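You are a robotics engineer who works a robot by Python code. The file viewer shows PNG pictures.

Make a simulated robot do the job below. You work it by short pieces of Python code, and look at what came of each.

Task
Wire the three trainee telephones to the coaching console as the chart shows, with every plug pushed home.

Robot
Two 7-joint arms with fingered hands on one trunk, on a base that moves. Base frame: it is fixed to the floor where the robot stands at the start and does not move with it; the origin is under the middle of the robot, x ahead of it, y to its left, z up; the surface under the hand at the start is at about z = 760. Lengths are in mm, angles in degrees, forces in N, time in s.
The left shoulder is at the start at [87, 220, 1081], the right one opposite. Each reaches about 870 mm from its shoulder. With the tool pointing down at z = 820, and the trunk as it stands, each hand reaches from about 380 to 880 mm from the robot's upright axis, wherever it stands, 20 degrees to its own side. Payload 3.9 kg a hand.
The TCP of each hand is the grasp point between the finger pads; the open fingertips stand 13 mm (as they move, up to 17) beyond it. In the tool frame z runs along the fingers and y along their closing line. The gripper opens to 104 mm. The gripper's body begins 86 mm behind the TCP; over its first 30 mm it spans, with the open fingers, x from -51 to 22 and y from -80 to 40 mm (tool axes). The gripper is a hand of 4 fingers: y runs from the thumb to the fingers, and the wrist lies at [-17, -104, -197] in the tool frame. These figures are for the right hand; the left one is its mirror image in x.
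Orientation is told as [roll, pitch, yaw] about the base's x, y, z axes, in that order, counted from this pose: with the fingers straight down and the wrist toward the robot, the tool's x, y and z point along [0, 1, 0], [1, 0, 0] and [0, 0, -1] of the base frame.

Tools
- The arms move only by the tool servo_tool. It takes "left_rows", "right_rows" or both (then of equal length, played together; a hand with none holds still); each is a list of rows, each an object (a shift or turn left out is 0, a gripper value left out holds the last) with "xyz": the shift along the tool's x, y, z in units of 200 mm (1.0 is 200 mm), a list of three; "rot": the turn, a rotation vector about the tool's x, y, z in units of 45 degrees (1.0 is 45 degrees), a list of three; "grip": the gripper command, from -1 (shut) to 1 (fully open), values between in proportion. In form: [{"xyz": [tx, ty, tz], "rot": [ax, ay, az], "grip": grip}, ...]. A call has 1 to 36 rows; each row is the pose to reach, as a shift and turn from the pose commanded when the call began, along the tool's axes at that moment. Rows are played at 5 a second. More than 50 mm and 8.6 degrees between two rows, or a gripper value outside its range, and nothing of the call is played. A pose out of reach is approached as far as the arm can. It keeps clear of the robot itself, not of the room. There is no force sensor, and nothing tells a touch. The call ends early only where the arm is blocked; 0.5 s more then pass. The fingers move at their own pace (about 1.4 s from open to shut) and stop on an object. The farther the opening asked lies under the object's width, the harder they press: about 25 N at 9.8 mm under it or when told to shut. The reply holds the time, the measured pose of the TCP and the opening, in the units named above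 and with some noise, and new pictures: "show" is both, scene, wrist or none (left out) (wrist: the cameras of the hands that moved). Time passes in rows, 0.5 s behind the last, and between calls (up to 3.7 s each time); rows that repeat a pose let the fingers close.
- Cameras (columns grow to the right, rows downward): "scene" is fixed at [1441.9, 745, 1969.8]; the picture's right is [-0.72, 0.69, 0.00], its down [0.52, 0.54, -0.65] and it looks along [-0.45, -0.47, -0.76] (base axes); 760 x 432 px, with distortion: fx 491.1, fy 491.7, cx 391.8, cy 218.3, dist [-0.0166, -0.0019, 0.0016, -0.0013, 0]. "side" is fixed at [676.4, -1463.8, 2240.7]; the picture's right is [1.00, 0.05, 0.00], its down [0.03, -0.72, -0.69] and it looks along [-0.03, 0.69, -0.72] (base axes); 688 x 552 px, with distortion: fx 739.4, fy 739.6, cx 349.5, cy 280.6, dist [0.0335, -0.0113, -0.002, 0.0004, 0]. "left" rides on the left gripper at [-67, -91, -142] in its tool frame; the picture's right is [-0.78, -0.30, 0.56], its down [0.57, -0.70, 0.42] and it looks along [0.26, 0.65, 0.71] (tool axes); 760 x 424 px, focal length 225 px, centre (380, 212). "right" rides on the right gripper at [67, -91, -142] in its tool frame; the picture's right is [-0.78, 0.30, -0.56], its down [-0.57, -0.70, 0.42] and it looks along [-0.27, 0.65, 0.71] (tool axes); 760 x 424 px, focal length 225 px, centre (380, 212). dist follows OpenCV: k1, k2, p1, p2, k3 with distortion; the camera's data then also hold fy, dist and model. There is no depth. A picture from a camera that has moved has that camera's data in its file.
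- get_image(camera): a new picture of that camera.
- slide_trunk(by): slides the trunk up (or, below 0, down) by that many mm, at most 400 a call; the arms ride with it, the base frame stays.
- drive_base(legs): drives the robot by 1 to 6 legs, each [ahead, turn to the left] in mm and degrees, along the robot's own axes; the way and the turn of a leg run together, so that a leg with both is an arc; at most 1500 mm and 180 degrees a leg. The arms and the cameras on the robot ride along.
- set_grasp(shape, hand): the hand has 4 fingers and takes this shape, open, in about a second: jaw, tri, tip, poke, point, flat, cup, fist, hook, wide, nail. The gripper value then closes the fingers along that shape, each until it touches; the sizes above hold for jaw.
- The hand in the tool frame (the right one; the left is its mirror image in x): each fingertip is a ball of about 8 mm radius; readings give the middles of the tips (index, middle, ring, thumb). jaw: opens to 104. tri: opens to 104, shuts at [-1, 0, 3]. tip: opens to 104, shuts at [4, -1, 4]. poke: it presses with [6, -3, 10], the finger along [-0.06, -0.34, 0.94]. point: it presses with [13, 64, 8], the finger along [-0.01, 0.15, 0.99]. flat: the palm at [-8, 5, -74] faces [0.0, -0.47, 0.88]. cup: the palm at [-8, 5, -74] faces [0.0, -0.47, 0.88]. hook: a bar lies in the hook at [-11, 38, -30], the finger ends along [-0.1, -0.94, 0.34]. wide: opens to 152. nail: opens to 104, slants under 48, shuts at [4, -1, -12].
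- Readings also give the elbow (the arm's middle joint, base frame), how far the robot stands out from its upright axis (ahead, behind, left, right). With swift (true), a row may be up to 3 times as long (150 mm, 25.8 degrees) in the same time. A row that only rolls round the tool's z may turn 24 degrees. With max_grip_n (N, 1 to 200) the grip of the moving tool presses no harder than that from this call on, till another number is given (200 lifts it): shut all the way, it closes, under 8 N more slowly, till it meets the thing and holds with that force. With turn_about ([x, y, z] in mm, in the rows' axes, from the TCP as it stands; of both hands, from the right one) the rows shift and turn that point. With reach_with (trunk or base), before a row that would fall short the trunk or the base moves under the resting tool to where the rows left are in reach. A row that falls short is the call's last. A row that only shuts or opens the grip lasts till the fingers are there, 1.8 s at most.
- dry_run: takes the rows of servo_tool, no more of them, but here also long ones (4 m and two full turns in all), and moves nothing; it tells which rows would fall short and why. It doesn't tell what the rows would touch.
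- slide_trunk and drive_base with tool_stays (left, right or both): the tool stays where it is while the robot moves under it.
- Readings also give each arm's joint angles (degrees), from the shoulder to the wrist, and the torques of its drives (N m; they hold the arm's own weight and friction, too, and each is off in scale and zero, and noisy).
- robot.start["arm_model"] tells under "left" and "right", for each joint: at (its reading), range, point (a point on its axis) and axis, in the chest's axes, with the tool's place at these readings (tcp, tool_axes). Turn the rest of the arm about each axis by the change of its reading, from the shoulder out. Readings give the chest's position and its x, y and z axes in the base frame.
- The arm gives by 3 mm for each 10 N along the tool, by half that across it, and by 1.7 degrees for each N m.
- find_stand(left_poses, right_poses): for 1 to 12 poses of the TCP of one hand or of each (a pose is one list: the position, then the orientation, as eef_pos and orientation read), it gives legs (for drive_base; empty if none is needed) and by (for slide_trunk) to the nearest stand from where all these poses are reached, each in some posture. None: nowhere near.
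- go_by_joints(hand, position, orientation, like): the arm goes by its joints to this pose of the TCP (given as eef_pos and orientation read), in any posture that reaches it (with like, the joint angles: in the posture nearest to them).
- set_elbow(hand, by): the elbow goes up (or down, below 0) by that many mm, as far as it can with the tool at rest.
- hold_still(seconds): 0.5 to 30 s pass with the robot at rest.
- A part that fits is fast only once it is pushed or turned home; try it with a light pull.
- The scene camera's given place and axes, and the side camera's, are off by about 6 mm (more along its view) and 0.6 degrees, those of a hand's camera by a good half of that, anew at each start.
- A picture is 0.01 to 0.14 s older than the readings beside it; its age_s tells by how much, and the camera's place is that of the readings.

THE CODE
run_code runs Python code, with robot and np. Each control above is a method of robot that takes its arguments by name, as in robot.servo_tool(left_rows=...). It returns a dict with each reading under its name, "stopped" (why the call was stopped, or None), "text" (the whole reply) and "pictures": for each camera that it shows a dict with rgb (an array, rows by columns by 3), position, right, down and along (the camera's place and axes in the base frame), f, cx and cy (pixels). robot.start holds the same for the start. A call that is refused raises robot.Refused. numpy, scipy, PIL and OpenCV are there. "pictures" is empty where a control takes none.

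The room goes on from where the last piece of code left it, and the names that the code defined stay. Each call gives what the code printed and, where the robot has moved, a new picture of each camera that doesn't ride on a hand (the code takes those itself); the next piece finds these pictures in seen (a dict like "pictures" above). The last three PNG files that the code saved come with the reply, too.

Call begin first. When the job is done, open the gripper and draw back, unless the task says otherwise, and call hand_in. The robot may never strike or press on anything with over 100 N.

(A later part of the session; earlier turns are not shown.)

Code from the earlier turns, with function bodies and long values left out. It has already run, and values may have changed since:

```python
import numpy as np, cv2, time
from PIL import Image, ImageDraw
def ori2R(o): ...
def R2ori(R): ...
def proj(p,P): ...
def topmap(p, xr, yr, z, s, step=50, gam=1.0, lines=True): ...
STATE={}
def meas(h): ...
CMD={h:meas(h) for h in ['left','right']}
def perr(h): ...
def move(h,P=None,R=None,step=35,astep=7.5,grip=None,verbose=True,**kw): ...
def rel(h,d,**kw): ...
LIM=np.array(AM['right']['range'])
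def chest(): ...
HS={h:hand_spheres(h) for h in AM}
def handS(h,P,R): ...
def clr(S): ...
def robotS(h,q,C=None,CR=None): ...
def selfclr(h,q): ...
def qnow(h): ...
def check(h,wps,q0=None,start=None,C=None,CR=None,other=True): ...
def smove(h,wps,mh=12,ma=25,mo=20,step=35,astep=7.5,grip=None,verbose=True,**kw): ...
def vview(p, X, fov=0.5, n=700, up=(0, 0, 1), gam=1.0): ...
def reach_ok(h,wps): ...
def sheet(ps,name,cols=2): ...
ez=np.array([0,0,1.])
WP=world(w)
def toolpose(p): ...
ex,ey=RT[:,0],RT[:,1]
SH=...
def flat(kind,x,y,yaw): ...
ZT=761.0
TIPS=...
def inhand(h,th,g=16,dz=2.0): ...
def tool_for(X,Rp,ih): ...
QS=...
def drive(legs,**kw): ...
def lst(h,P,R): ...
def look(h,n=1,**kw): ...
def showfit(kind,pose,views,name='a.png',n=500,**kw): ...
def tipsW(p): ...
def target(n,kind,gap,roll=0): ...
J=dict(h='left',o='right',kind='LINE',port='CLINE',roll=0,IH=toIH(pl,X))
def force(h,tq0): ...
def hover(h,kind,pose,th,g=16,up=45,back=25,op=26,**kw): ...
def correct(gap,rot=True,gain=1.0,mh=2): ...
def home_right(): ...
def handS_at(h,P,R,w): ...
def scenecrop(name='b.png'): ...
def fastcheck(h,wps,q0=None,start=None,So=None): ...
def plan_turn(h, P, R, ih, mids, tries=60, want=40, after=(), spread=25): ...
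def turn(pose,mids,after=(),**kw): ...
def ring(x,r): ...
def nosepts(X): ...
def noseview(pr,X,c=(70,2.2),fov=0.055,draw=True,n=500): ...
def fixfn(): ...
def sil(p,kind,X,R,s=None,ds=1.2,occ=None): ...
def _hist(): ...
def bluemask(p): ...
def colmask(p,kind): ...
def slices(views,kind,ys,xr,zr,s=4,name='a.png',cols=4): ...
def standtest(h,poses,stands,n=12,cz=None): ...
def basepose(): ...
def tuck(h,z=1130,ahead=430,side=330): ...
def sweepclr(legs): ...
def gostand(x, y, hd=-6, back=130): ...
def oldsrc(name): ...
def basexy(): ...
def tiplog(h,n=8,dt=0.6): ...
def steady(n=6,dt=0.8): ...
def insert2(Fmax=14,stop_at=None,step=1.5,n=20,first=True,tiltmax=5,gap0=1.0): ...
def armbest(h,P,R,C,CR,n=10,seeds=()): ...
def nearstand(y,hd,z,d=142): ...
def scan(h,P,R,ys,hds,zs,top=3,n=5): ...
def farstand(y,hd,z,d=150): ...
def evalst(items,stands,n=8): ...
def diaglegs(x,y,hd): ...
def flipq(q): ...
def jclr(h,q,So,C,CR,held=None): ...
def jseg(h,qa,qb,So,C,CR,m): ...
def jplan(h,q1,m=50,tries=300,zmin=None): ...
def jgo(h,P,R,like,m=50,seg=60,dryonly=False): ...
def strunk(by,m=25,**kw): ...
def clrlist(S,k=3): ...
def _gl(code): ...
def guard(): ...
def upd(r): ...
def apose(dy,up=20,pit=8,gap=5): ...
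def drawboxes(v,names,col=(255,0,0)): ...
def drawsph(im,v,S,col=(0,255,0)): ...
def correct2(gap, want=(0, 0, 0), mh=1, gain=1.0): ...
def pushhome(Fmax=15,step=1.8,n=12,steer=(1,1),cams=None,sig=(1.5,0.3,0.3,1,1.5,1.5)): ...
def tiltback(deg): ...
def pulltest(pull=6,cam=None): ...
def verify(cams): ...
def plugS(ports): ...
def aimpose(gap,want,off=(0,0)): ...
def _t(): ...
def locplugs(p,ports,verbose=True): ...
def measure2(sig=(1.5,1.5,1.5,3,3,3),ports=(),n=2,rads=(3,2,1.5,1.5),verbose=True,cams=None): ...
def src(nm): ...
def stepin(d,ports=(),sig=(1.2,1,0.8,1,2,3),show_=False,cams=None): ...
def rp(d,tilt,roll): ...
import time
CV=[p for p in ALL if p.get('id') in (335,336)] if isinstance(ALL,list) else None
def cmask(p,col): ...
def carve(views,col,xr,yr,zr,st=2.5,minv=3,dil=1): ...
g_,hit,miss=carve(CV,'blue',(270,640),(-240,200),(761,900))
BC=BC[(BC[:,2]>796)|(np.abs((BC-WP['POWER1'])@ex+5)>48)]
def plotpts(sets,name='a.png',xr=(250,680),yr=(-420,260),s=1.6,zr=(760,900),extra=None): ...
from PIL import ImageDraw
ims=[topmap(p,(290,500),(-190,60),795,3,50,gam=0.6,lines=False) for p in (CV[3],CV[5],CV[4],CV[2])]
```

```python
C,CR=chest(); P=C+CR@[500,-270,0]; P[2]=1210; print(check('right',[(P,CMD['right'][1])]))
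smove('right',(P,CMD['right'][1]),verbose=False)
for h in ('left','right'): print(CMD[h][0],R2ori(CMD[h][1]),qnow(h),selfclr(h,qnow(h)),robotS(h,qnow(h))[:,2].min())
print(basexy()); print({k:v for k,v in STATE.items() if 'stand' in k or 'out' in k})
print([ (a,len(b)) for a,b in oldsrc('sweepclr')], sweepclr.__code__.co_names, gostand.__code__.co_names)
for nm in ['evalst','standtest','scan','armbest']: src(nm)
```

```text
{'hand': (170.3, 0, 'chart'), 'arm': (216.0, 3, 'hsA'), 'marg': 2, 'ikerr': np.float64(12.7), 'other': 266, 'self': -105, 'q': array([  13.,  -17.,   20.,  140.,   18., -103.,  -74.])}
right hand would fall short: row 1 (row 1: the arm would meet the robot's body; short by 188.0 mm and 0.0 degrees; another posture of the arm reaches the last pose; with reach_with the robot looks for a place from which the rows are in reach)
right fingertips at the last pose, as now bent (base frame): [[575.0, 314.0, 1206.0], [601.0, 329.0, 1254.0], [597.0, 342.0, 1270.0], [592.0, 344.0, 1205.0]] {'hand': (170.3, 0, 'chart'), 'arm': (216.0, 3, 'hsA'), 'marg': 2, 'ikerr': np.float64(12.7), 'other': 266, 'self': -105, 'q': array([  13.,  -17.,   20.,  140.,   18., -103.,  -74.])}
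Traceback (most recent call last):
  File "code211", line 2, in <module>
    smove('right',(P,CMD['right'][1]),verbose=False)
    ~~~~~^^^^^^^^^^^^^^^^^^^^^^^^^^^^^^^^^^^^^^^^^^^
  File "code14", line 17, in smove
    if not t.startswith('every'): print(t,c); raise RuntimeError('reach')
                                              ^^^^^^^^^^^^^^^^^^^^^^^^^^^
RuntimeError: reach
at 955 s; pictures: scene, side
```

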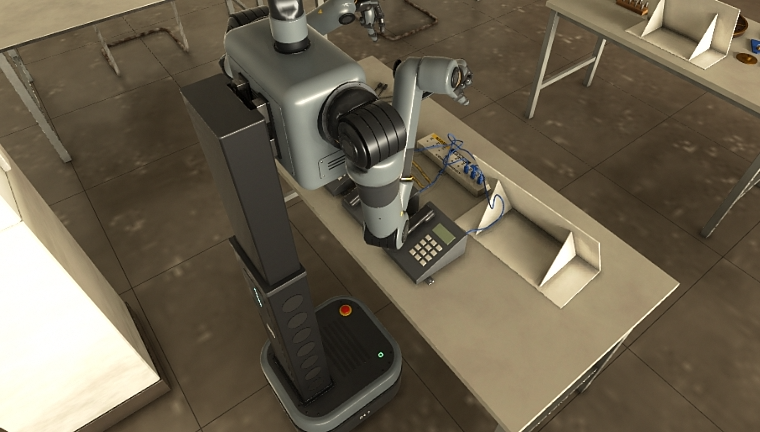

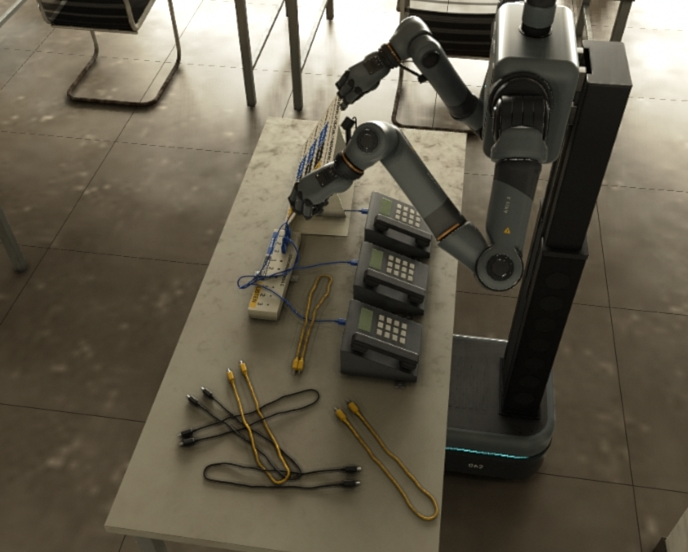

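```python
print(R2ori(CR.T@CMD['right'][1]),CR.T@(CMD['right'][0]-C),R2ori(CR.T@CMD['left'][1]))
ok=[]
for ah,sd,z in ((540,-160,1190),(560,-220,1190),(520,-250,1180),(580,-120,1200)):
  for o in ([0,-10,20],[0,-25,10],[0,-30,30],None):
    P=C+CR@[ah,sd,0]; P[2]=z; R=CMD['right'][1] if o is None else CR@ori2R(o); c=check('right',[(P,R)])
    r=reach_ok('right',[(P,R)]); print(ah,sd,o,r,c['hand'][0],c['self'],c['other'],c['q'],selfclr('right',c['q']).round())
    if r: ok.append((P,R))
```

```text
[-32.75 -10.8   56.46] [ 460.36  -67.1  -173.63] [-15.44  -3.12  37.35]
Traceback (most recent call last):
  File "code212", line 6, in <module>
    r=reach_ok('right',[(P,R)]); print(ah,sd,o,r,c['hand'][0],c['self'],c['other'],c['q'],selfclr('right',c['q']).round())
                                                                                          ^^^^^^^^^^^^^^^^^^^^^^^^^^^^^
AttributeError: 'float' object has no attribute 'round'
at 955 s; pictures: scene, side
```

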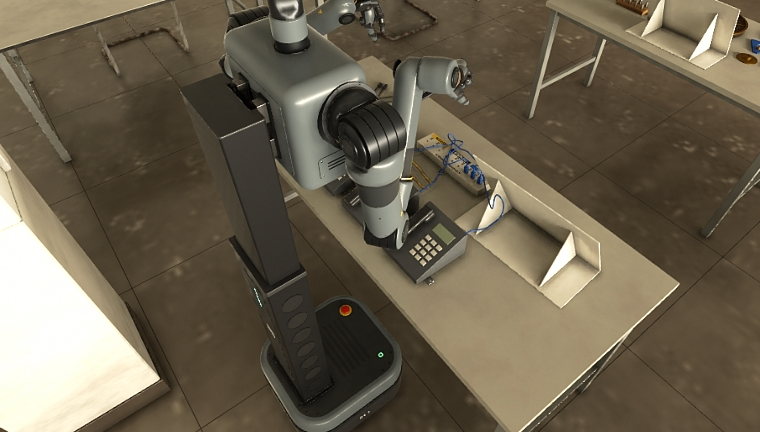

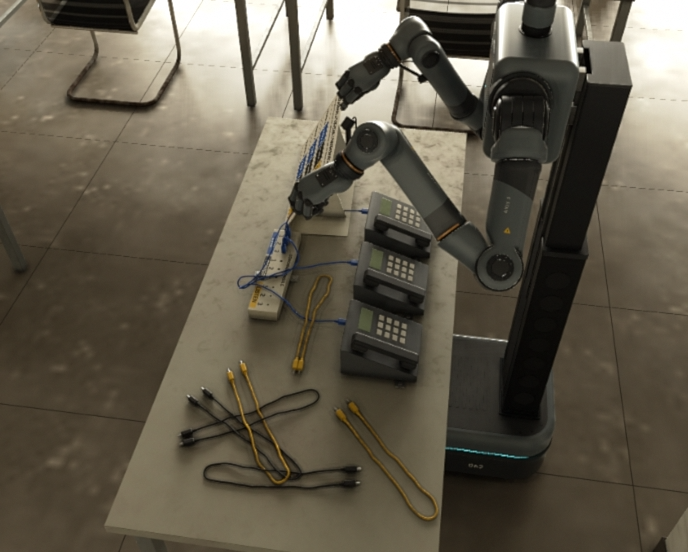

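```python
ok=[]
for ah,sd,z in ((540,-120,1200),(560,-200,1200),(520,-200,1200)):
  for o in ([0,-10,20],[0,-25,10],[-10,-30,30],None):
    P=C+CR@[ah,sd,0]; P[2]=z; R=CMD['right'][1] if o is None else CR@ori2R(o); c=check('right',[(P,R)])
    r=reach_ok('right',[(P,R)]); print(ah,sd,o,r,c['hand'][0],c['self'],c['other'],c['q'],round(selfclr('right',c['q'])))
    if r: ok.append((P,R))
print(basexy()); print({k:v for k,v in STATE.items() if 'stand' in k or 'out' in k})
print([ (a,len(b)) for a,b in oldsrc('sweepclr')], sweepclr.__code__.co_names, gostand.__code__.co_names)
for nm in ['evalst','standtest','scan','armbest']: src(nm)
```

```text
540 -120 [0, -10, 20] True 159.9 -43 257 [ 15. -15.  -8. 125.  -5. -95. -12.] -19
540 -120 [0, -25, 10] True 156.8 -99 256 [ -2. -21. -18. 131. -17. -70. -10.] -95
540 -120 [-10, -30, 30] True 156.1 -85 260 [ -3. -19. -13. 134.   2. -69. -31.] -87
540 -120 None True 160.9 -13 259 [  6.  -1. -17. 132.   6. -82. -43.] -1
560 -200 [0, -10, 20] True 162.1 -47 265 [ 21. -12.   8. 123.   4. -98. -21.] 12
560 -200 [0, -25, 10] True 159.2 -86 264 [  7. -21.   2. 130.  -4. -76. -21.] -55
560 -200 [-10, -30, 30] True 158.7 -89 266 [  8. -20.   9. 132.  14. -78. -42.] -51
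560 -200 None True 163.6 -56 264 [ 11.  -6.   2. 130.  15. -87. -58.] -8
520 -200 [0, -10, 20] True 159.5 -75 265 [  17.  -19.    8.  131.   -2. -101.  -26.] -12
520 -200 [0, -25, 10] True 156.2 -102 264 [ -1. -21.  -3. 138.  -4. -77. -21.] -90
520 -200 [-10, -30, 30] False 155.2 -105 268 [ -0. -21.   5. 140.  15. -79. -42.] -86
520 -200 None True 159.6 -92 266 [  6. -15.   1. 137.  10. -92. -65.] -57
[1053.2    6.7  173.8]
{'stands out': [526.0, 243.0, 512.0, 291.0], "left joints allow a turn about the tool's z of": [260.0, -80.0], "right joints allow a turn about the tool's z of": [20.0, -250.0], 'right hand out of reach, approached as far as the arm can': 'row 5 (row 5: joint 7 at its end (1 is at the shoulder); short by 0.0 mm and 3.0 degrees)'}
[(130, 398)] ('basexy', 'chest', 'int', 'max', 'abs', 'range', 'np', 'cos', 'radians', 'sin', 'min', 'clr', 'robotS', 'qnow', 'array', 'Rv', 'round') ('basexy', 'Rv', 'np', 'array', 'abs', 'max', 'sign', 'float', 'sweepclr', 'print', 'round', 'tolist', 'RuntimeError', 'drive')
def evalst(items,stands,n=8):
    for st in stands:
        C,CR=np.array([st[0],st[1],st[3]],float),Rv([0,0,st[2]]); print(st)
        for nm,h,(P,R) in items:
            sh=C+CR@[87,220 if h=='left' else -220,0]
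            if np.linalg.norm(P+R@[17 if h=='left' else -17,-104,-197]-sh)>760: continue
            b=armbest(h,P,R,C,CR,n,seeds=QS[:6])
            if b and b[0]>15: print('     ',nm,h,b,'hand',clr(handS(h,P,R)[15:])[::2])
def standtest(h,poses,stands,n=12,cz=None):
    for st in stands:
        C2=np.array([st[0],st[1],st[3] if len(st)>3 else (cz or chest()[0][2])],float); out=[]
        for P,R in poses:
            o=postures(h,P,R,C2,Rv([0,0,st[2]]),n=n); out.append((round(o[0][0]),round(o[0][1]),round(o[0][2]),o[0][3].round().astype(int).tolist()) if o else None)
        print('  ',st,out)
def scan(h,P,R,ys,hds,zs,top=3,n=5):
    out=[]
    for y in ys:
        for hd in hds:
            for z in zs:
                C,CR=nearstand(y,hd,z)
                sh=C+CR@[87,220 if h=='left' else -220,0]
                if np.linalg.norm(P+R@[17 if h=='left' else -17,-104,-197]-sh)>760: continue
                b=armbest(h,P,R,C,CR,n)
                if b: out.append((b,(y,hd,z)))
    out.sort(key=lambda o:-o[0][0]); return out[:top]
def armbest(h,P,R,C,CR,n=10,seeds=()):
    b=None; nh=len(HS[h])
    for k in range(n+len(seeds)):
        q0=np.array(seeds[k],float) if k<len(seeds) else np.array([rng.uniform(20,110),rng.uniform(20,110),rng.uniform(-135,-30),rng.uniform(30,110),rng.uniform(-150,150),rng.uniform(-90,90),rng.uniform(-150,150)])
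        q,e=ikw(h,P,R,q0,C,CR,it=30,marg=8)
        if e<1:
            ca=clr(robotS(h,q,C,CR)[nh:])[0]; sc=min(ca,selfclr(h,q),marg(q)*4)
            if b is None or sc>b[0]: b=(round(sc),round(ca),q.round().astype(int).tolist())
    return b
at 955 s; pictures: scene, side
```

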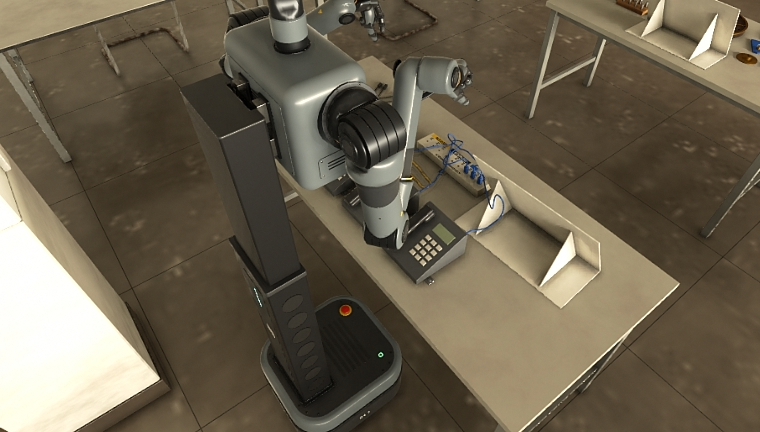

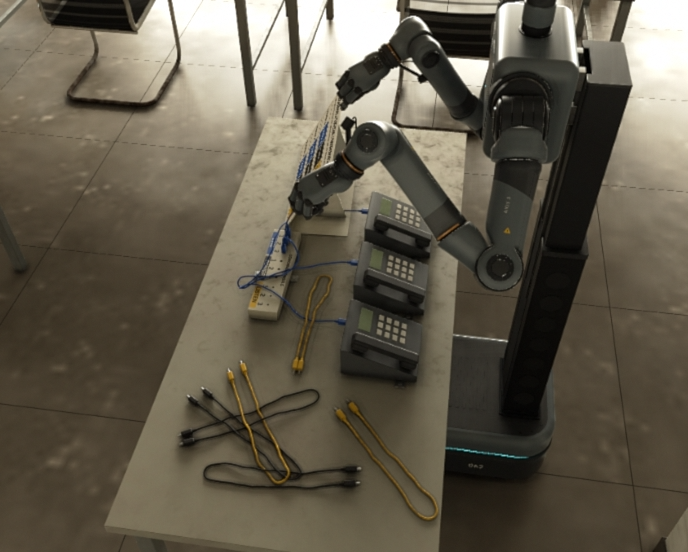

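```python
upd(robot.set_elbow(hand='right',by=70)); print(qnow('right'),selfclr('right',qnow('right')))
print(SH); src('flat'); src('nearstand'); src('selfclr'); src('check'); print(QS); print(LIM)
for kind in ('LISTEN','POWER'):
  for th in (25,33,40,45):
    for dz in (2.5,):
        P,R=tool_for(*flat(kind,400,-400,115),inhand('right',th,19,dz)); S=handS('right',P,R); zz=S[:,2]-S[:,3]-ZT; k=np.argsort(zz)[:6]; print(kind,th,[(int(i),round(zz[i],1)) for i in k])
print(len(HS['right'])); print(np.round(HS['right']).astype(int).tolist())
```

```text
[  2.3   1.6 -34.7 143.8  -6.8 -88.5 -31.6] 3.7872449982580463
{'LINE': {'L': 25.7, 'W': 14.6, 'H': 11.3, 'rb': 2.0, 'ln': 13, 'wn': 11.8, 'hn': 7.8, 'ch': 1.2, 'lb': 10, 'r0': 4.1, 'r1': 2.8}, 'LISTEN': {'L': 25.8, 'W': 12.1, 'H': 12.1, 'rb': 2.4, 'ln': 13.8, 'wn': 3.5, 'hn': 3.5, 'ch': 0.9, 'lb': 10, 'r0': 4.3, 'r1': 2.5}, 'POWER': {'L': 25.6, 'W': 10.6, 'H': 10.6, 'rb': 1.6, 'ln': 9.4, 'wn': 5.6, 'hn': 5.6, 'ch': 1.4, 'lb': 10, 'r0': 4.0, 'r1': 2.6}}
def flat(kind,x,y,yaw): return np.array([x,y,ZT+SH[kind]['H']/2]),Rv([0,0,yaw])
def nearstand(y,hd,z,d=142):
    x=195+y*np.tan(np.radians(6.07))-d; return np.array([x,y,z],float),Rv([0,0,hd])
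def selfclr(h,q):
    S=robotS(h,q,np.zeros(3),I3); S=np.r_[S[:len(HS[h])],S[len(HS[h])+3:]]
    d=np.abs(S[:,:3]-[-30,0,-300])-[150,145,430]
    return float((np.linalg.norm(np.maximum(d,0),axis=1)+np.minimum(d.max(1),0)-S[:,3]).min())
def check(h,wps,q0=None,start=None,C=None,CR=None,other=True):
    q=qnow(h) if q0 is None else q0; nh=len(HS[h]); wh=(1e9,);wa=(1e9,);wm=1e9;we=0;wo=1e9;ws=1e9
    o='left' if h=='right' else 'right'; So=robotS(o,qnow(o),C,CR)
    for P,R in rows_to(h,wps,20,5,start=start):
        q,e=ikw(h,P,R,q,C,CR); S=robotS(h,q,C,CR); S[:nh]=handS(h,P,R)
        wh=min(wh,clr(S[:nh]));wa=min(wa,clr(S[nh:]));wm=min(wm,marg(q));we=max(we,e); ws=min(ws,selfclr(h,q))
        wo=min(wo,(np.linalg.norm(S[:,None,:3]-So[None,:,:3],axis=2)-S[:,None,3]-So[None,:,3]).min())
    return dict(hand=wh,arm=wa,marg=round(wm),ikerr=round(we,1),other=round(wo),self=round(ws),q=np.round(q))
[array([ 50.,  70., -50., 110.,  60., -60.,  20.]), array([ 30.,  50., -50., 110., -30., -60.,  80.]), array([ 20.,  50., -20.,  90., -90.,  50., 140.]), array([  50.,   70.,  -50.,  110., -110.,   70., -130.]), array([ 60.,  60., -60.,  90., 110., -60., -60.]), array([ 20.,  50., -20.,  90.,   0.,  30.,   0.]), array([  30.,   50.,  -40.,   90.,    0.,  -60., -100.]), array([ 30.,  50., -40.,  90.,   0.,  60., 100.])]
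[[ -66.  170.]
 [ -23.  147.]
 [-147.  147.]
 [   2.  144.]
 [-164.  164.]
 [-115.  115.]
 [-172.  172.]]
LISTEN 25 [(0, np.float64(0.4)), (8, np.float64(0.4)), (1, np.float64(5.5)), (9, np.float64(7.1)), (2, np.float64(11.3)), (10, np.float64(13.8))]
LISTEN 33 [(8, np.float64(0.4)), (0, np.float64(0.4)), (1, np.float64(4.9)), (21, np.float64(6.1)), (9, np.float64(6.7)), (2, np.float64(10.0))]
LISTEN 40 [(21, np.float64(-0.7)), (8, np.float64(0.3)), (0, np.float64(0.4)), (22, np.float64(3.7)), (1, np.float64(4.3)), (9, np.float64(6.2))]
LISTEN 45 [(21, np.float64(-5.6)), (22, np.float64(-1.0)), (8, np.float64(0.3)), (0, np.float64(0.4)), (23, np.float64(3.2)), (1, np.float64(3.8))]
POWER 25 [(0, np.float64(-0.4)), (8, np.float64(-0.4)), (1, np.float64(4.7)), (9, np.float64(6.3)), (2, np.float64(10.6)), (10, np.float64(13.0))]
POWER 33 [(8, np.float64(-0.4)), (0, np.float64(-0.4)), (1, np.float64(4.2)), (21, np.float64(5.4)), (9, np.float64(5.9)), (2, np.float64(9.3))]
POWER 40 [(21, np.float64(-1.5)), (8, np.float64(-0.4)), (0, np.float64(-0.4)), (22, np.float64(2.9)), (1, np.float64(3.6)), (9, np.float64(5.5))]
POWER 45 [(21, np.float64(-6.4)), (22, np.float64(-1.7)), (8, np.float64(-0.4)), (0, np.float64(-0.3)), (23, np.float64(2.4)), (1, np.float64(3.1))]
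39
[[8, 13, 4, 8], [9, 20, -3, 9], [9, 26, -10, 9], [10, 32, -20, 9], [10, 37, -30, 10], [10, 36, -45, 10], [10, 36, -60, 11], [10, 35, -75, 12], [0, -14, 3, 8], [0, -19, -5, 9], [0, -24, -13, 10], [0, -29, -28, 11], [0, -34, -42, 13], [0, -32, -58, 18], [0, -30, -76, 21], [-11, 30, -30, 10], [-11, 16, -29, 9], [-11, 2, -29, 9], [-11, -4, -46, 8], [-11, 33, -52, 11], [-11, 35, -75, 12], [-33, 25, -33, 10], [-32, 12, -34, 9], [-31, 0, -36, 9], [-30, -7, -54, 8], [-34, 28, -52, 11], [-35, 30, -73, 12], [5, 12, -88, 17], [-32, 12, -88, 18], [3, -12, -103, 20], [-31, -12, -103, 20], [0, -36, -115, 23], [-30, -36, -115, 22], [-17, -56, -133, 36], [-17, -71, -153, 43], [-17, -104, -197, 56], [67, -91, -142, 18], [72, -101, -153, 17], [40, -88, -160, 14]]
at 956 s; pictures: scene, side
```

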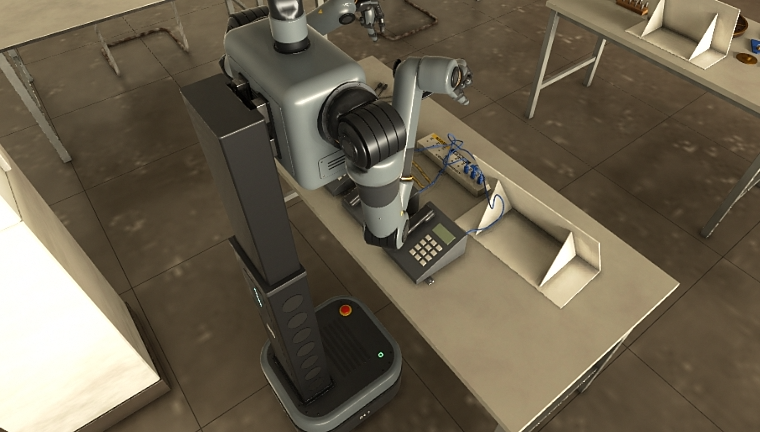

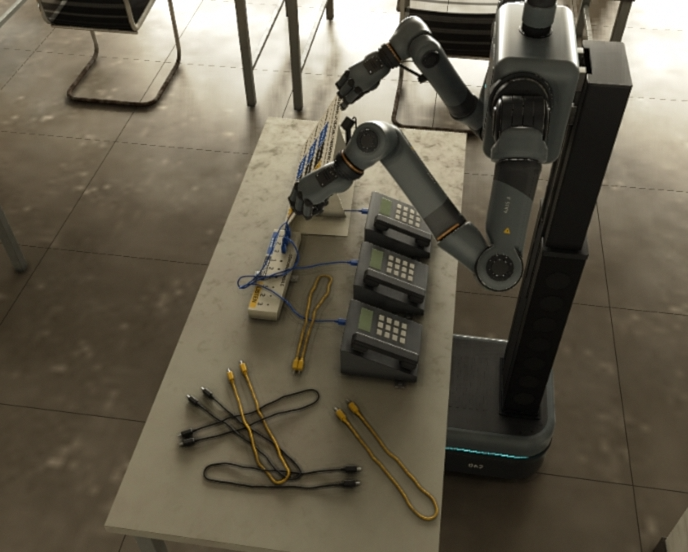

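```python
C,CR=chest(); P=C+CR@[560,-110,0]; P[2]=1210; smove('right',(P,CMD['right'][1]),verbose=False)
upd(robot.set_elbow(hand='right',by=70)); print(qnow('right'),selfclr('right',qnow('right')))
picks={'Y1':('LISTEN',355.6,-340.4,115),'Y2':('LISTEN',603,-467,128),'Y3':('LISTEN',490,-353,-92),'K1':('POWER',275,-421,140),'K2':('POWER',250,-545,-150),'K3':('POWER',650,-618,0)}
def quick(h,P,R,C,CR,n=2):
    sh=C+CR@[87,220 if h=='left' else -220,0]
    if np.linalg.norm(P+R@[17 if h=='left' else -17,-104,-197]-sh)>720: return -99
    b=armbest(h,P,R,C,CR,n,seeds=QS[:6]); return b[0] if b else -99
t0=time.time(); h='right'
items=[(n,tool_for(*flat(*v),inhand(h,33,19,2.5))) for n,v in picks.items() if n!='Y3']+[(pt[0]+pt[-1]+'r%d'%r,tool_for(*target(pt,'LISTEN',0,r),inhand(h,33,19,2.5))) for pt in ('LISTEN2','POWER1') for r in (-25,0,30)]
print([n for n,_ in items])
for y in (-100,-250):
  for d in (150,280):
    for hd in (-6,-30):
      for z in (1150,1300):
        C,CR=nearstand(y,hd,z,d); print((round(C[0]),y,hd,z),[quick(h,P,R,C,CR,0) for n,(P,R) in items],round(time.time()-t0))
```

```text
[ 20.4  42.  -30.7 131.9  21.8 -67.5  -5.1] 176.3071353188396
['Y1', 'Y2', 'K1', 'K2', 'K3', 'L2r-25', 'L2r0', 'L2r30', 'P1r-25', 'P1r0', 'P1r30']
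(34, -100, -6, 1150) [41, 140, 137, 128, 128, -7, 24, 76, -7, 24, 96] 0
(34, -100, -6, 1300) [152, -99, 155, 152, 119, -12, 23, 104, -7, 24, 96] 1
(34, -100, -30, 1150) [90, -99, 144, 76, 130, -15, 47, 123, -55, -7, 94] 2
(34, -100, -30, 1300) [150, -99, 148, 112, -99, -15, 45, 111, -54, -7, 94] 2
(-96, -100, -6, 1150) [115, -99, 147, 108, 106, 110, 116, 120, 117, 117, 98] 3
(-96, -100, -6, 1300) [154, -99, 148, 101, -99, 84, 122, 138, 61, 107, 112] 3
(-96, -100, -30, 1150) [139, -99, 138, 33, -99, 98, 120, 125, 39, 98, 102] 4
(-96, -100, -30, 1300) [148, -99, 146, -99, -99, 65, 124, 131, -99, 52, 64] 5
(18, -250, -6, 1150) [84, 142, 55, 128, 94, -7, 24, 102, -99, 33, 94] 5
(18, -250, -6, 1300) [140, -99, 134, 150, 86, -7, 24, 96, -99, 23, 89] 6
(18, -250, -30, 1150) [82, -99, 74, 113, 106, -46, -14, 87, -99, -99, 53] 7
(18, -250, -30, 1300) [142, -99, 152, 148, -99, -54, -14, 87, -99, -99, -99] 8
(-112, -250, -6, 1150) [108, -99, 100, 114, 123, 117, 117, 119, -99, 81, 99] 9
(-112, -250, -6, 1300) [145, -99, 149, 144, -99, 57, 102, 135, -99, -99, 57] 9
(-112, -250, -30, 1150) [137, -99, 145, 81, -99, -99, 85, 114, -99, -99, -99] 10
(-112, -250, -30, 1300) [146, -99, 145, -99, -99, -99, 39, 49, -99, -99, -99] 11
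at 958 s; pictures: scene, side
```

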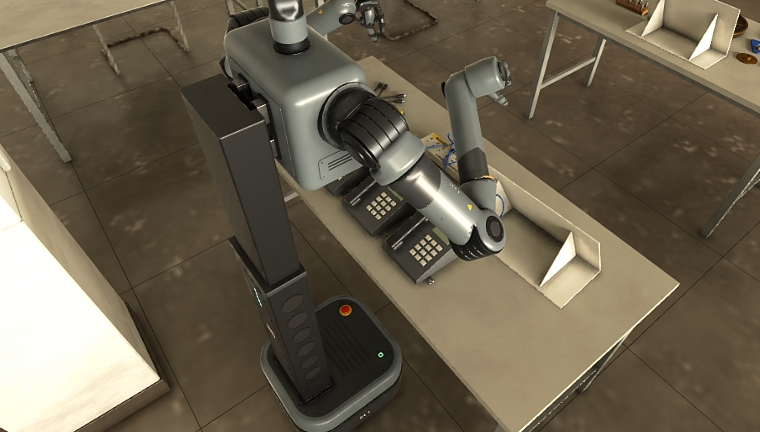

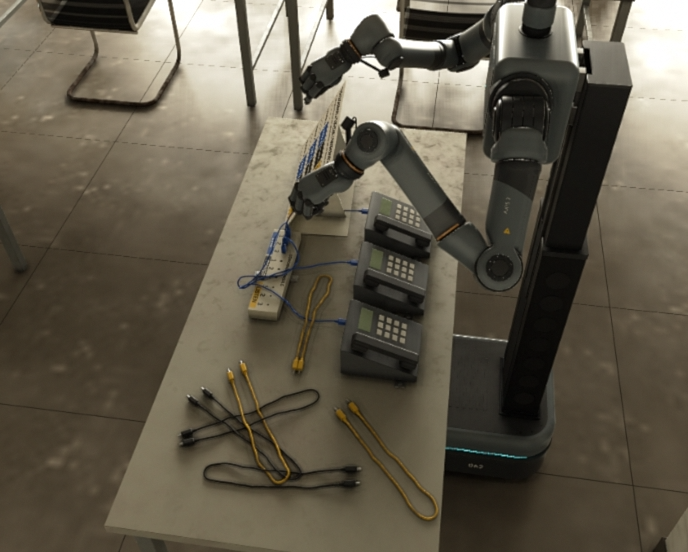

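```python
b=basexy(); d=np.array([1279,346])-b[:2]; a=np.degrees(np.arctan2(-d[1],-d[0])); wr=lambda v:(v+180)%360-180
legs=[[0,float(wr(a-b[2]))],[-float(np.linalg.norm(d)),0],[0,float(wr(-96-a))],[-720,0]]
print(legs,sweepclr(legs),STATE['stands out'],[robotS(h,qnow(h))[:,2].min() for h in ('left','right')])
assert sweepclr(legs)[0][0]>30
drive(legs)
```

```text
[[0, 62.55672044280743], [-407.5661050676319, 0], [0, 27.643279557192585], [-720, 0]] ((126.9, 42, 'chart'), (1354, 1062, 264)) [593.0, 243.0, 512.0, 475.0] [np.float64(1202.1617540616705), np.float64(1203.5009912614837)]
drive None [1359.4, 1059.6, -96.1] [1358.9, 1064.1, 1403.4]
at 969 s; pictures: scene, side
```

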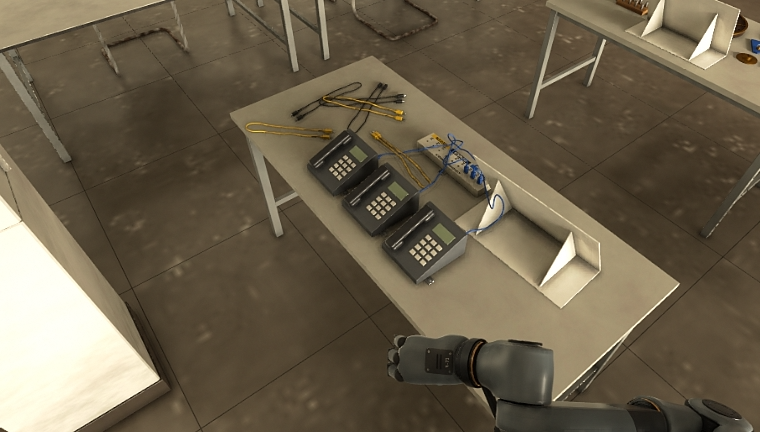

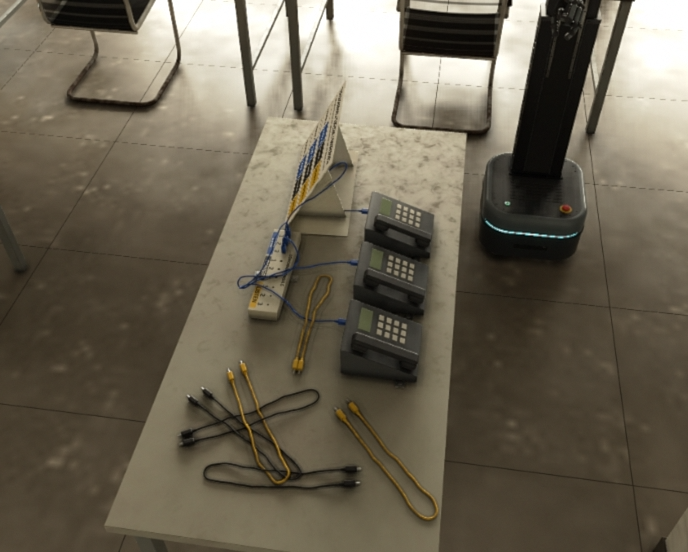

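```python
b=basexy()
legs=[[0,float(wr(-6-b[2]))],[-1350,0],[0,90]]
print(legs,sweepclr(legs)); assert sweepclr(legs)[0][0]>30
drive(legs)
b=basexy(); d=np.array([-115,-115])-b[:2]; a=np.degrees(np.arctan2(-d[1],-d[0]))
legs=[[0,float(wr(a-b[2]))],[-float(np.linalg.norm(d)),0],[0,float(wr(-6-a))]]
print(legs,sweepclr(legs)); assert sweepclr(legs)[0][0]>30
drive([l for l in legs if abs(l[0])>3 or abs(l[1])>0.6])
```

```text
[[0, 90.10000000000002], [-1350, 0], [0, 90]] ((71.5, 42, 'farrow'), (17, 1201, 84))
drive None [22.7, 1209.6, 84.1] [21.6, 1211.2, 1403.1]
[[0, -0.03491701699550731], [-1331.7381311654328, 0], [0, -90.0650829830045]] ((77.8, 0, 'farrow'), (-115, -115, -6))
drive None [-120.6, -109.6, -5.9] [-119.4, -104.3, 1403.0]
at 994 s; pictures: scene, side
```

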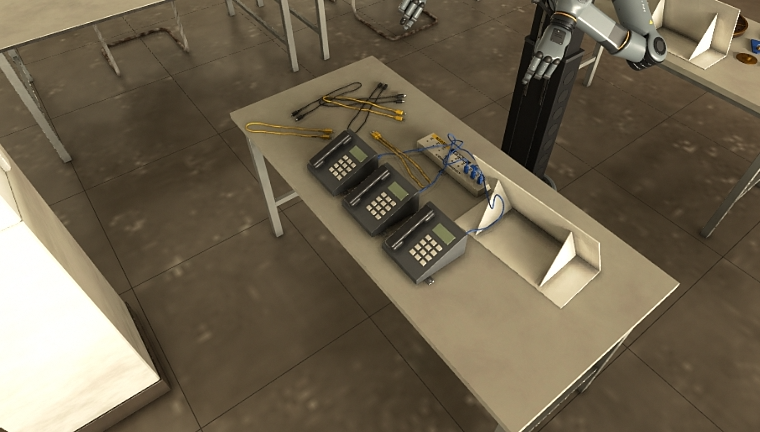

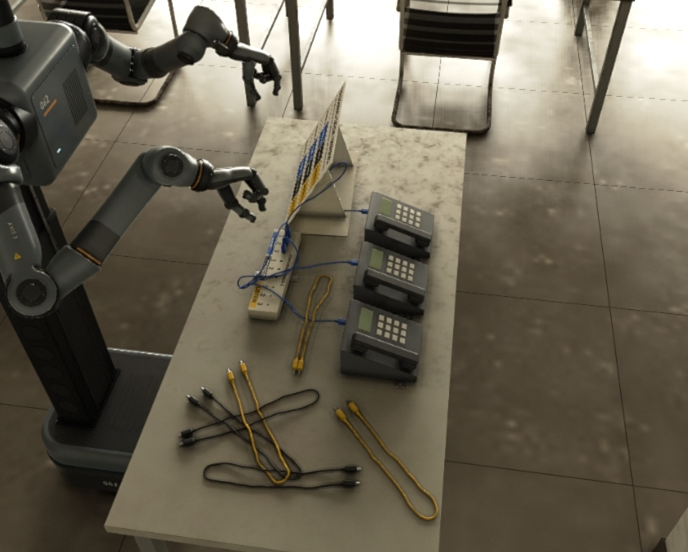

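```python
h='left'; ih=inhand(h,33,19,2.5)
items=[('pick',tool_for(*flat('LISTEN',465,-353,-100),ih))]+[('L2r%d'%r,tool_for(*target('LISTEN2','LISTEN',0,r),ih)) for r in (0,30,60,90)]+[('CL',tool_for(*target('CLISTEN','LISTEN',0,0),inhand(h,28,17,2.5)))]
print([n for n,_ in items]); print([clrlist(handS(h,P,R),2) for n,(P,R) in items])
for y in (-125,-250,-400):
  for d in (150,220,300):
      for z in (1150,1300):
        C,CR=nearstand(y,-6,z,d); print((round(C[0]),y,z),[quick(h,P,R,C,CR,2) for n,(P,R) in items])
h='right'
for pt in ('ALISTEN','APOWER','BLISTEN','BPOWER','CLISTEN','CPOWER'):
  for hh in ('right','left'):
    print(pt,hh,[(th,clr(handS(hh,*tool_for(*target(pt,pt[1:],0,0),inhand(hh,th,17,2.5)))[2:8].tolist() and handS(hh,*tool_for(*target(pt,pt[1:],0,0),inhand(hh,th,17,2.5)))[15:])) for th in (15,33)])
```

```text
['pick', 'L2r0', 'L2r30', 'L2r60', 'L2r90', 'CL']
[[(0.1, 0, 'table'), (62.2, 32, 'console')], [(24.7, 0, 'console'), (52.5, 36, 'table')], [(24.7, 0, 'console'), (52.5, 36, 'table')], [(24.7, 0, 'console'), (52.5, 36, 'table')], [(24.7, 0, 'console'), (52.5, 36, 'table')], [(22.8, 0, 'phC'), (31.5, 0, 'table')]]
(32, -125, 1150) [75, 23, -9, 14, 43, -99]
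(32, -125, 1300) [36, 23, -10, 14, -62, -99]
(-38, -125, 1150) [92, 73, 57, 60, 42, -99]
(-38, -125, 1300) [85, 91, 42, 58, 33, -99]
(-118, -125, 1150) [98, 117, 116, 53, 43, -99]
(-118, -125, 1300) [98, 131, 106, 97, 55, -99]
(18, -250, 1150) [94, 51, -2, 14, 38, 101]
(18, -250, 1300) [78, 94, -2, 3, 35, 54]
(-52, -250, 1150) [96, 82, 54, 61, 42, 32]
(-52, -250, 1300) [106, 137, 65, 60, 41, -99]
(-132, -250, 1150) [103, 126, 94, 100, 53, -99]
(-132, -250, 1300) [109, 138, 131, 115, 61, -99]
(2, -400, 1150) [100, 99, 49, 34, 49, 59]
(2, -400, 1300) [114, 124, 127, 45, 53, 68]
(-68, -400, 1150) [114, 118, 81, 61, 51, 38]
(-68, -400, 1300) [114, 142, 140, 105, 86, 56]
(-148, -400, 1150) [114, 124, 121, 100, 45, 76]
(-148, -400, 1300) [112, 138, 140, 131, 108, -99]
ALISTEN right [(15, (-16.6, 20, 'chart')), (33, (-54.3, 20, 'chart'))]
ALISTEN left [(15, (44.9, 2, 'phA')), (33, (34.9, 6, 'chartbase'))]
APOWER right [(15, (-10.3, 20, 'chart')), (33, (-48.0, 20, 'chart'))]
APOWER left [(15, (24.8, 11, 'gus84_5')), (33, (12.6, 19, 'chart'))]
BLISTEN right [(15, (44.9, 2, 'phB')), (33, (37.6, 6, 'table'))]
BLISTEN left [(15, (44.9, 2, 'phB')), (33, (37.3, 6, 'table'))]
BPOWER right [(15, (29.7, 20, 'chart')), (33, (18.9, 20, 'chart'))]
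BPOWER left [(15, (24.8, 0, 'bBLINE')), (33, (18.7, 0, 'bBLINE'))]
CLISTEN right [(15, (44.8, 2, 'phC')), (33, (37.6, 6, 'table'))]
CLISTEN left [(15, (44.9, 2, 'phC')), (33, (37.3, 6, 'table'))]
CPOWER right [(15, (39.5, 8, 'bCLINE')), (33, (35.3, 8, 'bCLINE'))]
CPOWER left [(15, (24.8, 0, 'bCLINE')), (33, (18.7, 0, 'bCLINE'))]
at 994 s; pictures: none, as the robot has not moved
```

```python
gostand(-55,-375,-6,back=20)
strunk(-100)
print(basexy(),chest()[0],CMD['left'][0],CMD['right'][0],STATE['left_finger_gap'],STATE['right_finger_gap'])
src('look'); src('route'); src('grip'); src('G'); src('rel'); src('play'); src('tipsW'); src('PP'); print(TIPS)
```

```text
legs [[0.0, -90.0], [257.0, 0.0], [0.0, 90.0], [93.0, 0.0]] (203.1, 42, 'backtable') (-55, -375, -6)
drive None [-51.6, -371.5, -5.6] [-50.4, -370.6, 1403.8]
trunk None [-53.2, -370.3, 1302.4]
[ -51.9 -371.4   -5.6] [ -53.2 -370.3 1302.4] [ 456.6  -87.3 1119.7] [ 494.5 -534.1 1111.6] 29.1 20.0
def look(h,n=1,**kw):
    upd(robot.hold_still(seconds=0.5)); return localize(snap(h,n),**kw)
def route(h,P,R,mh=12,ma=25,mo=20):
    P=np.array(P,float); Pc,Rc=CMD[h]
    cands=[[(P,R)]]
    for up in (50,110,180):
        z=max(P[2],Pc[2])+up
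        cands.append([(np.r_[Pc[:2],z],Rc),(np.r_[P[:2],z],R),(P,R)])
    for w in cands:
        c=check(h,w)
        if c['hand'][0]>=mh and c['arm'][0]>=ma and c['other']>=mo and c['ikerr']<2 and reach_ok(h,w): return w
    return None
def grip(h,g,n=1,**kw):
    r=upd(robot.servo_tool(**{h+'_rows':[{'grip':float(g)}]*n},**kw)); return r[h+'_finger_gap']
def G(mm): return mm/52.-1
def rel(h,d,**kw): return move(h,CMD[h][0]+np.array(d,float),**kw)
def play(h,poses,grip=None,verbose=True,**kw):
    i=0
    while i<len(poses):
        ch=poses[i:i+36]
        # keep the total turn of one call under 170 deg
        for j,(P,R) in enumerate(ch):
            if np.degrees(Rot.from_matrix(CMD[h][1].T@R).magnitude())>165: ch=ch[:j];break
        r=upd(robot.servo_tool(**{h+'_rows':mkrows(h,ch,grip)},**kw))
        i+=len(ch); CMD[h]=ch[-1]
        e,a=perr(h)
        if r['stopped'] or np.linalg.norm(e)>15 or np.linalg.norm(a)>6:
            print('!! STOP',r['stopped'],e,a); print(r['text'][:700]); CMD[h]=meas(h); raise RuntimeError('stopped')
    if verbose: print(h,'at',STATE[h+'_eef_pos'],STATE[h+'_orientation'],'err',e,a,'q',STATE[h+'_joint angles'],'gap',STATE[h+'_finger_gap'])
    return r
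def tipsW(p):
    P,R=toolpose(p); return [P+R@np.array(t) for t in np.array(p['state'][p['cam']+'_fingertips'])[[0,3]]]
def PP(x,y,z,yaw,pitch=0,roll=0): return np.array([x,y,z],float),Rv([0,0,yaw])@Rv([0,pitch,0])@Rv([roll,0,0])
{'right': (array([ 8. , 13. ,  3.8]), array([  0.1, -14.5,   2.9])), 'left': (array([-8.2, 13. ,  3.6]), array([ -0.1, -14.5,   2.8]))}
at 1006 s; pictures: scene, side
```

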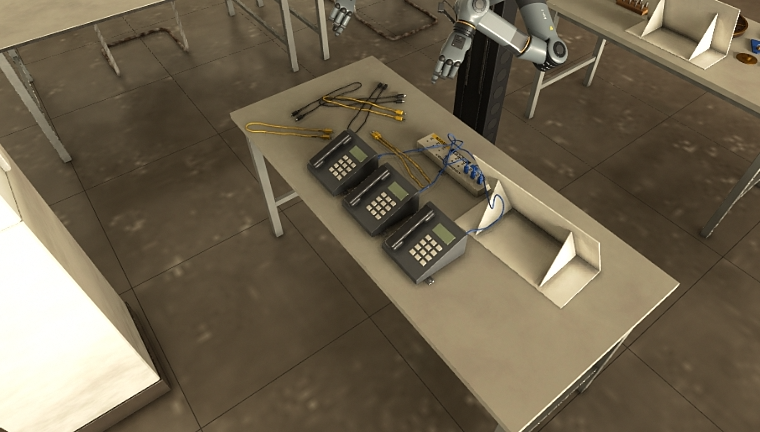

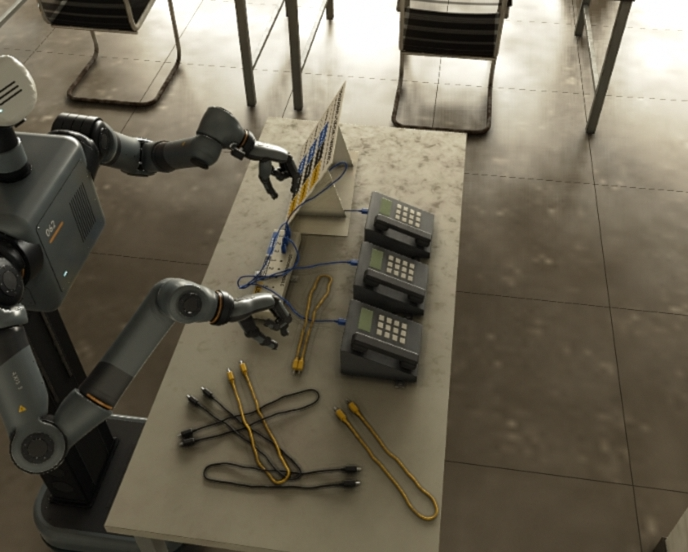

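```python
P,R=CMD['right']; smove('right',(P+np.array([-20,-130,-30]),R),verbose=False)
pA=flat('LISTEN',489,-351,-93); P,R=tool_for(*pA,inhand('left',33,19,2.8)); lst('left',P+ez*45,R); print(qnow('left'))
hover('left','LISTEN',pA,33,g=19,up=45,back=20,op=30)
```

```text
47 147.3 112 [  3.  25. -37.  97.   9. -44.  73.]
    22 161.6 221 [ 47.  54. -98.  95.  -8. -30. 150.]
    16 151.3 169 [  14.   40.  -37.   90. -148.   38. -113.]
    6 170.3 238 [  76.   46. -134.   92.  -23.  -30. -166.]
[ -3.3  46.    2.6 141.7  22.9 -94.9  69.5]
loc 341 left {'B': 18, 'C': 18} out 2 med 0.14 d [ 0.67  0.07 -0.31  0.04  0.04 -0.04]
fit LISTEN [(341, 52, 73)] dx [-1.63 -0.53 -0.02  0.1  -0.1  -0.34] sd [0.19 0.14 0.3  0.94 0.98 0.56] {}
plug [ 488.49 -349.34  767.05] [  0.1   -0.09 -93.34] q [  0.7  24.4 -32.5  97.5  11.3 -44.   67.5]
at 1011 s; pictures: scene, side, a.png
```

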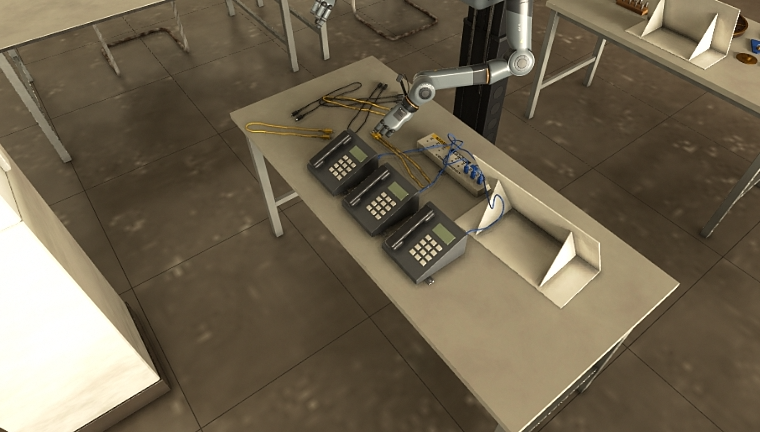

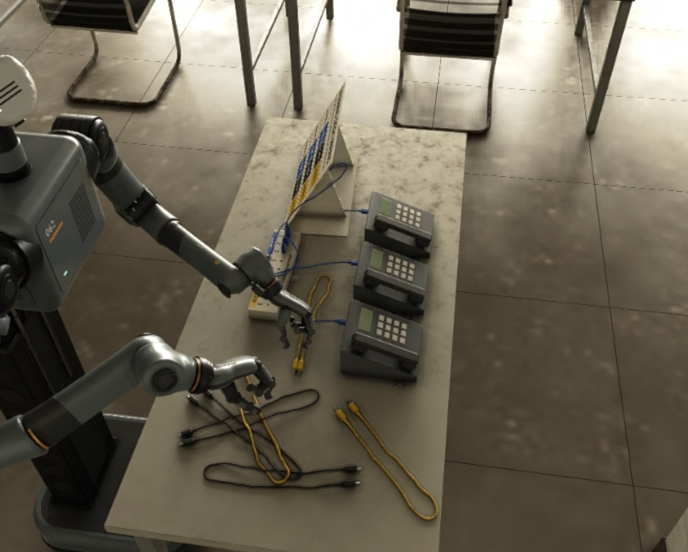

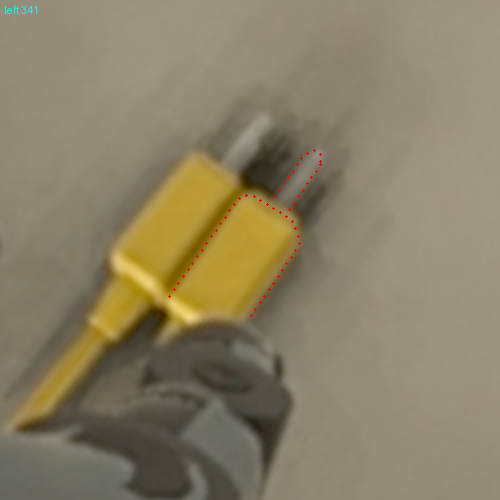

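```python
def tipto(h,X,R,i=0): return np.array(X,float)-R@np.array(STATE[h+'_fingertips'][i]),R
def touchdown(h,Ft=1.8,step=0.7,n=10):
    upd(robot.hold_still(seconds=0.5)); tq0=np.array(STATE[h+'_joint torques'])
    for k in range(n):
        move(h,CMD[h][0]-ez*step,step=1,verbose=False); upd(robot.hold_still(seconds=0.5)); F=force(h,tq0); P,R=meas(h)
        print('  F',F.round(1),'tip z',[(P+R@np.array(STATE[h+'_fingertips'][i]))[2].round(1) for i in (0,3)])
        if -F[2]>Ft: break
    return tq0
X,Rp=J['pose']; c=X-Rp[:,0]*13+Rp[:,1]*(-1.0); c[2]=ZT+12.1+8
print(Rp[:,1]); R=CMD['left'][1]; P,_=tipto('left',c,R)
smove('left',[(P+ez*20,R),(P+ez*6,R)],mh=1,step=10,verbose=False)
p=look('left'); off=toolpose(p)[0]-CMD['left'][0]; print(off,tipsW(p),c)
move('left',P-off+ez*2.5,R,step=2,verbose=False)
tq0=touchdown('left')
p=look('left'); showfit('LISTEN',J['pose'],[p],'a.png',n=500,half=45,gam=0.6,up=ez)
```

```text
[ 1.   -0.06  0.  ]
loc 342 left {'B': 20, 'C': 27} out 0 med 0.13 d [-0.28  0.07  0.35  0.02 -0.01 -0.03]
[ 0.27 -1.16  0.21] [array([ 488.52, -337.48,  787.33]), array([ 441.77, -339.29,  789.25])] [ 488.25 -336.3   781.1 ]
  F [-0.3  0.4  0.1] tip z [np.float64(783.1), np.float64(785.0)]
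  F [ 0.4 -0.1 -0.6] tip z [np.float64(780.8), np.float64(782.7)]
  F [-0.1  0.2 -2.9] tip z [np.float64(780.7), np.float64(782.4)]
loc 343 left {'B': 21, 'C': 27} out 0 med 0.11 d [-0.33  0.19  0.51  0.   -0.01 -0.02]
at 1018 s; pictures: scene, side, a.png
```

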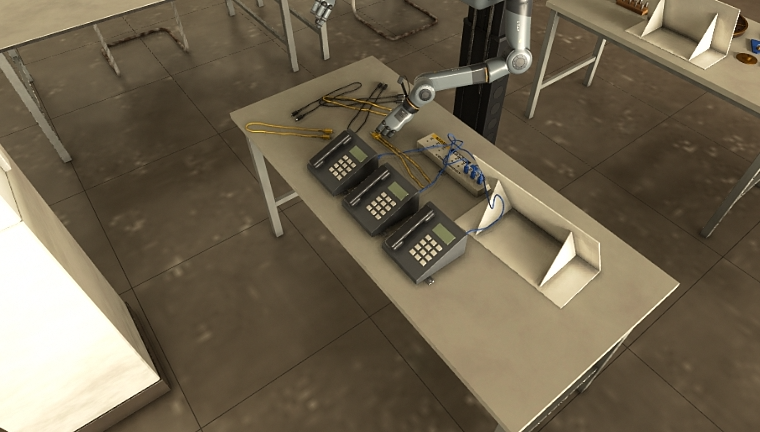

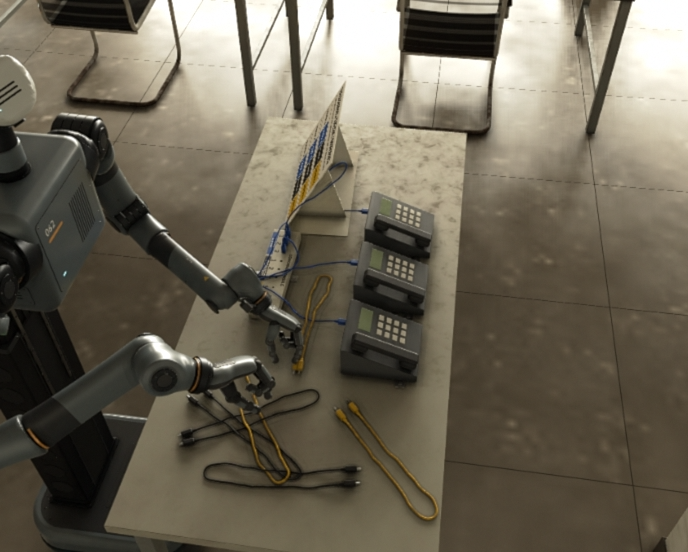

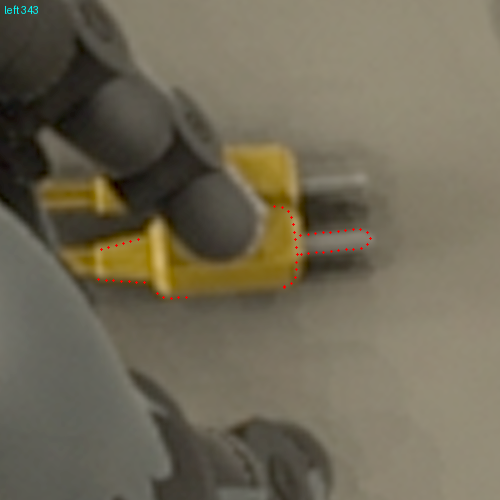

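```python
ps=[]
for k in range(2):
    rel('left',-Rp[:,1]*15,step=2,verbose=False); p=look('left',verbose=False); print(force('left',tq0).round(1)); ps.append(vview(p,X-Rp[:,1]*15-Rp[:,0]*13,0.3,500,gam=0.6))
rel('left',[0,0,25],step=5,verbose=False); rel('left',Rp[:,1]*20-Rp[:,0]*10+ez*10,step=10,verbose=False); p=look('left'); ps.append(vview(p,X-Rp[:,1]*15-Rp[:,0]*13,0.3,500,gam=0.6))
sheet(ps,'a.png',3)
```

```text
[-1.   0.8  0.4]
[-2.4  1.4  1.6]
loc 346 left {'A': 4, 'B': 19, 'C': 25} out 1 med 0.11 d [-0.    0.27 -0.48  0.06  0.02 -0.02]
at 1026 s; pictures: scene, side, a.png
```

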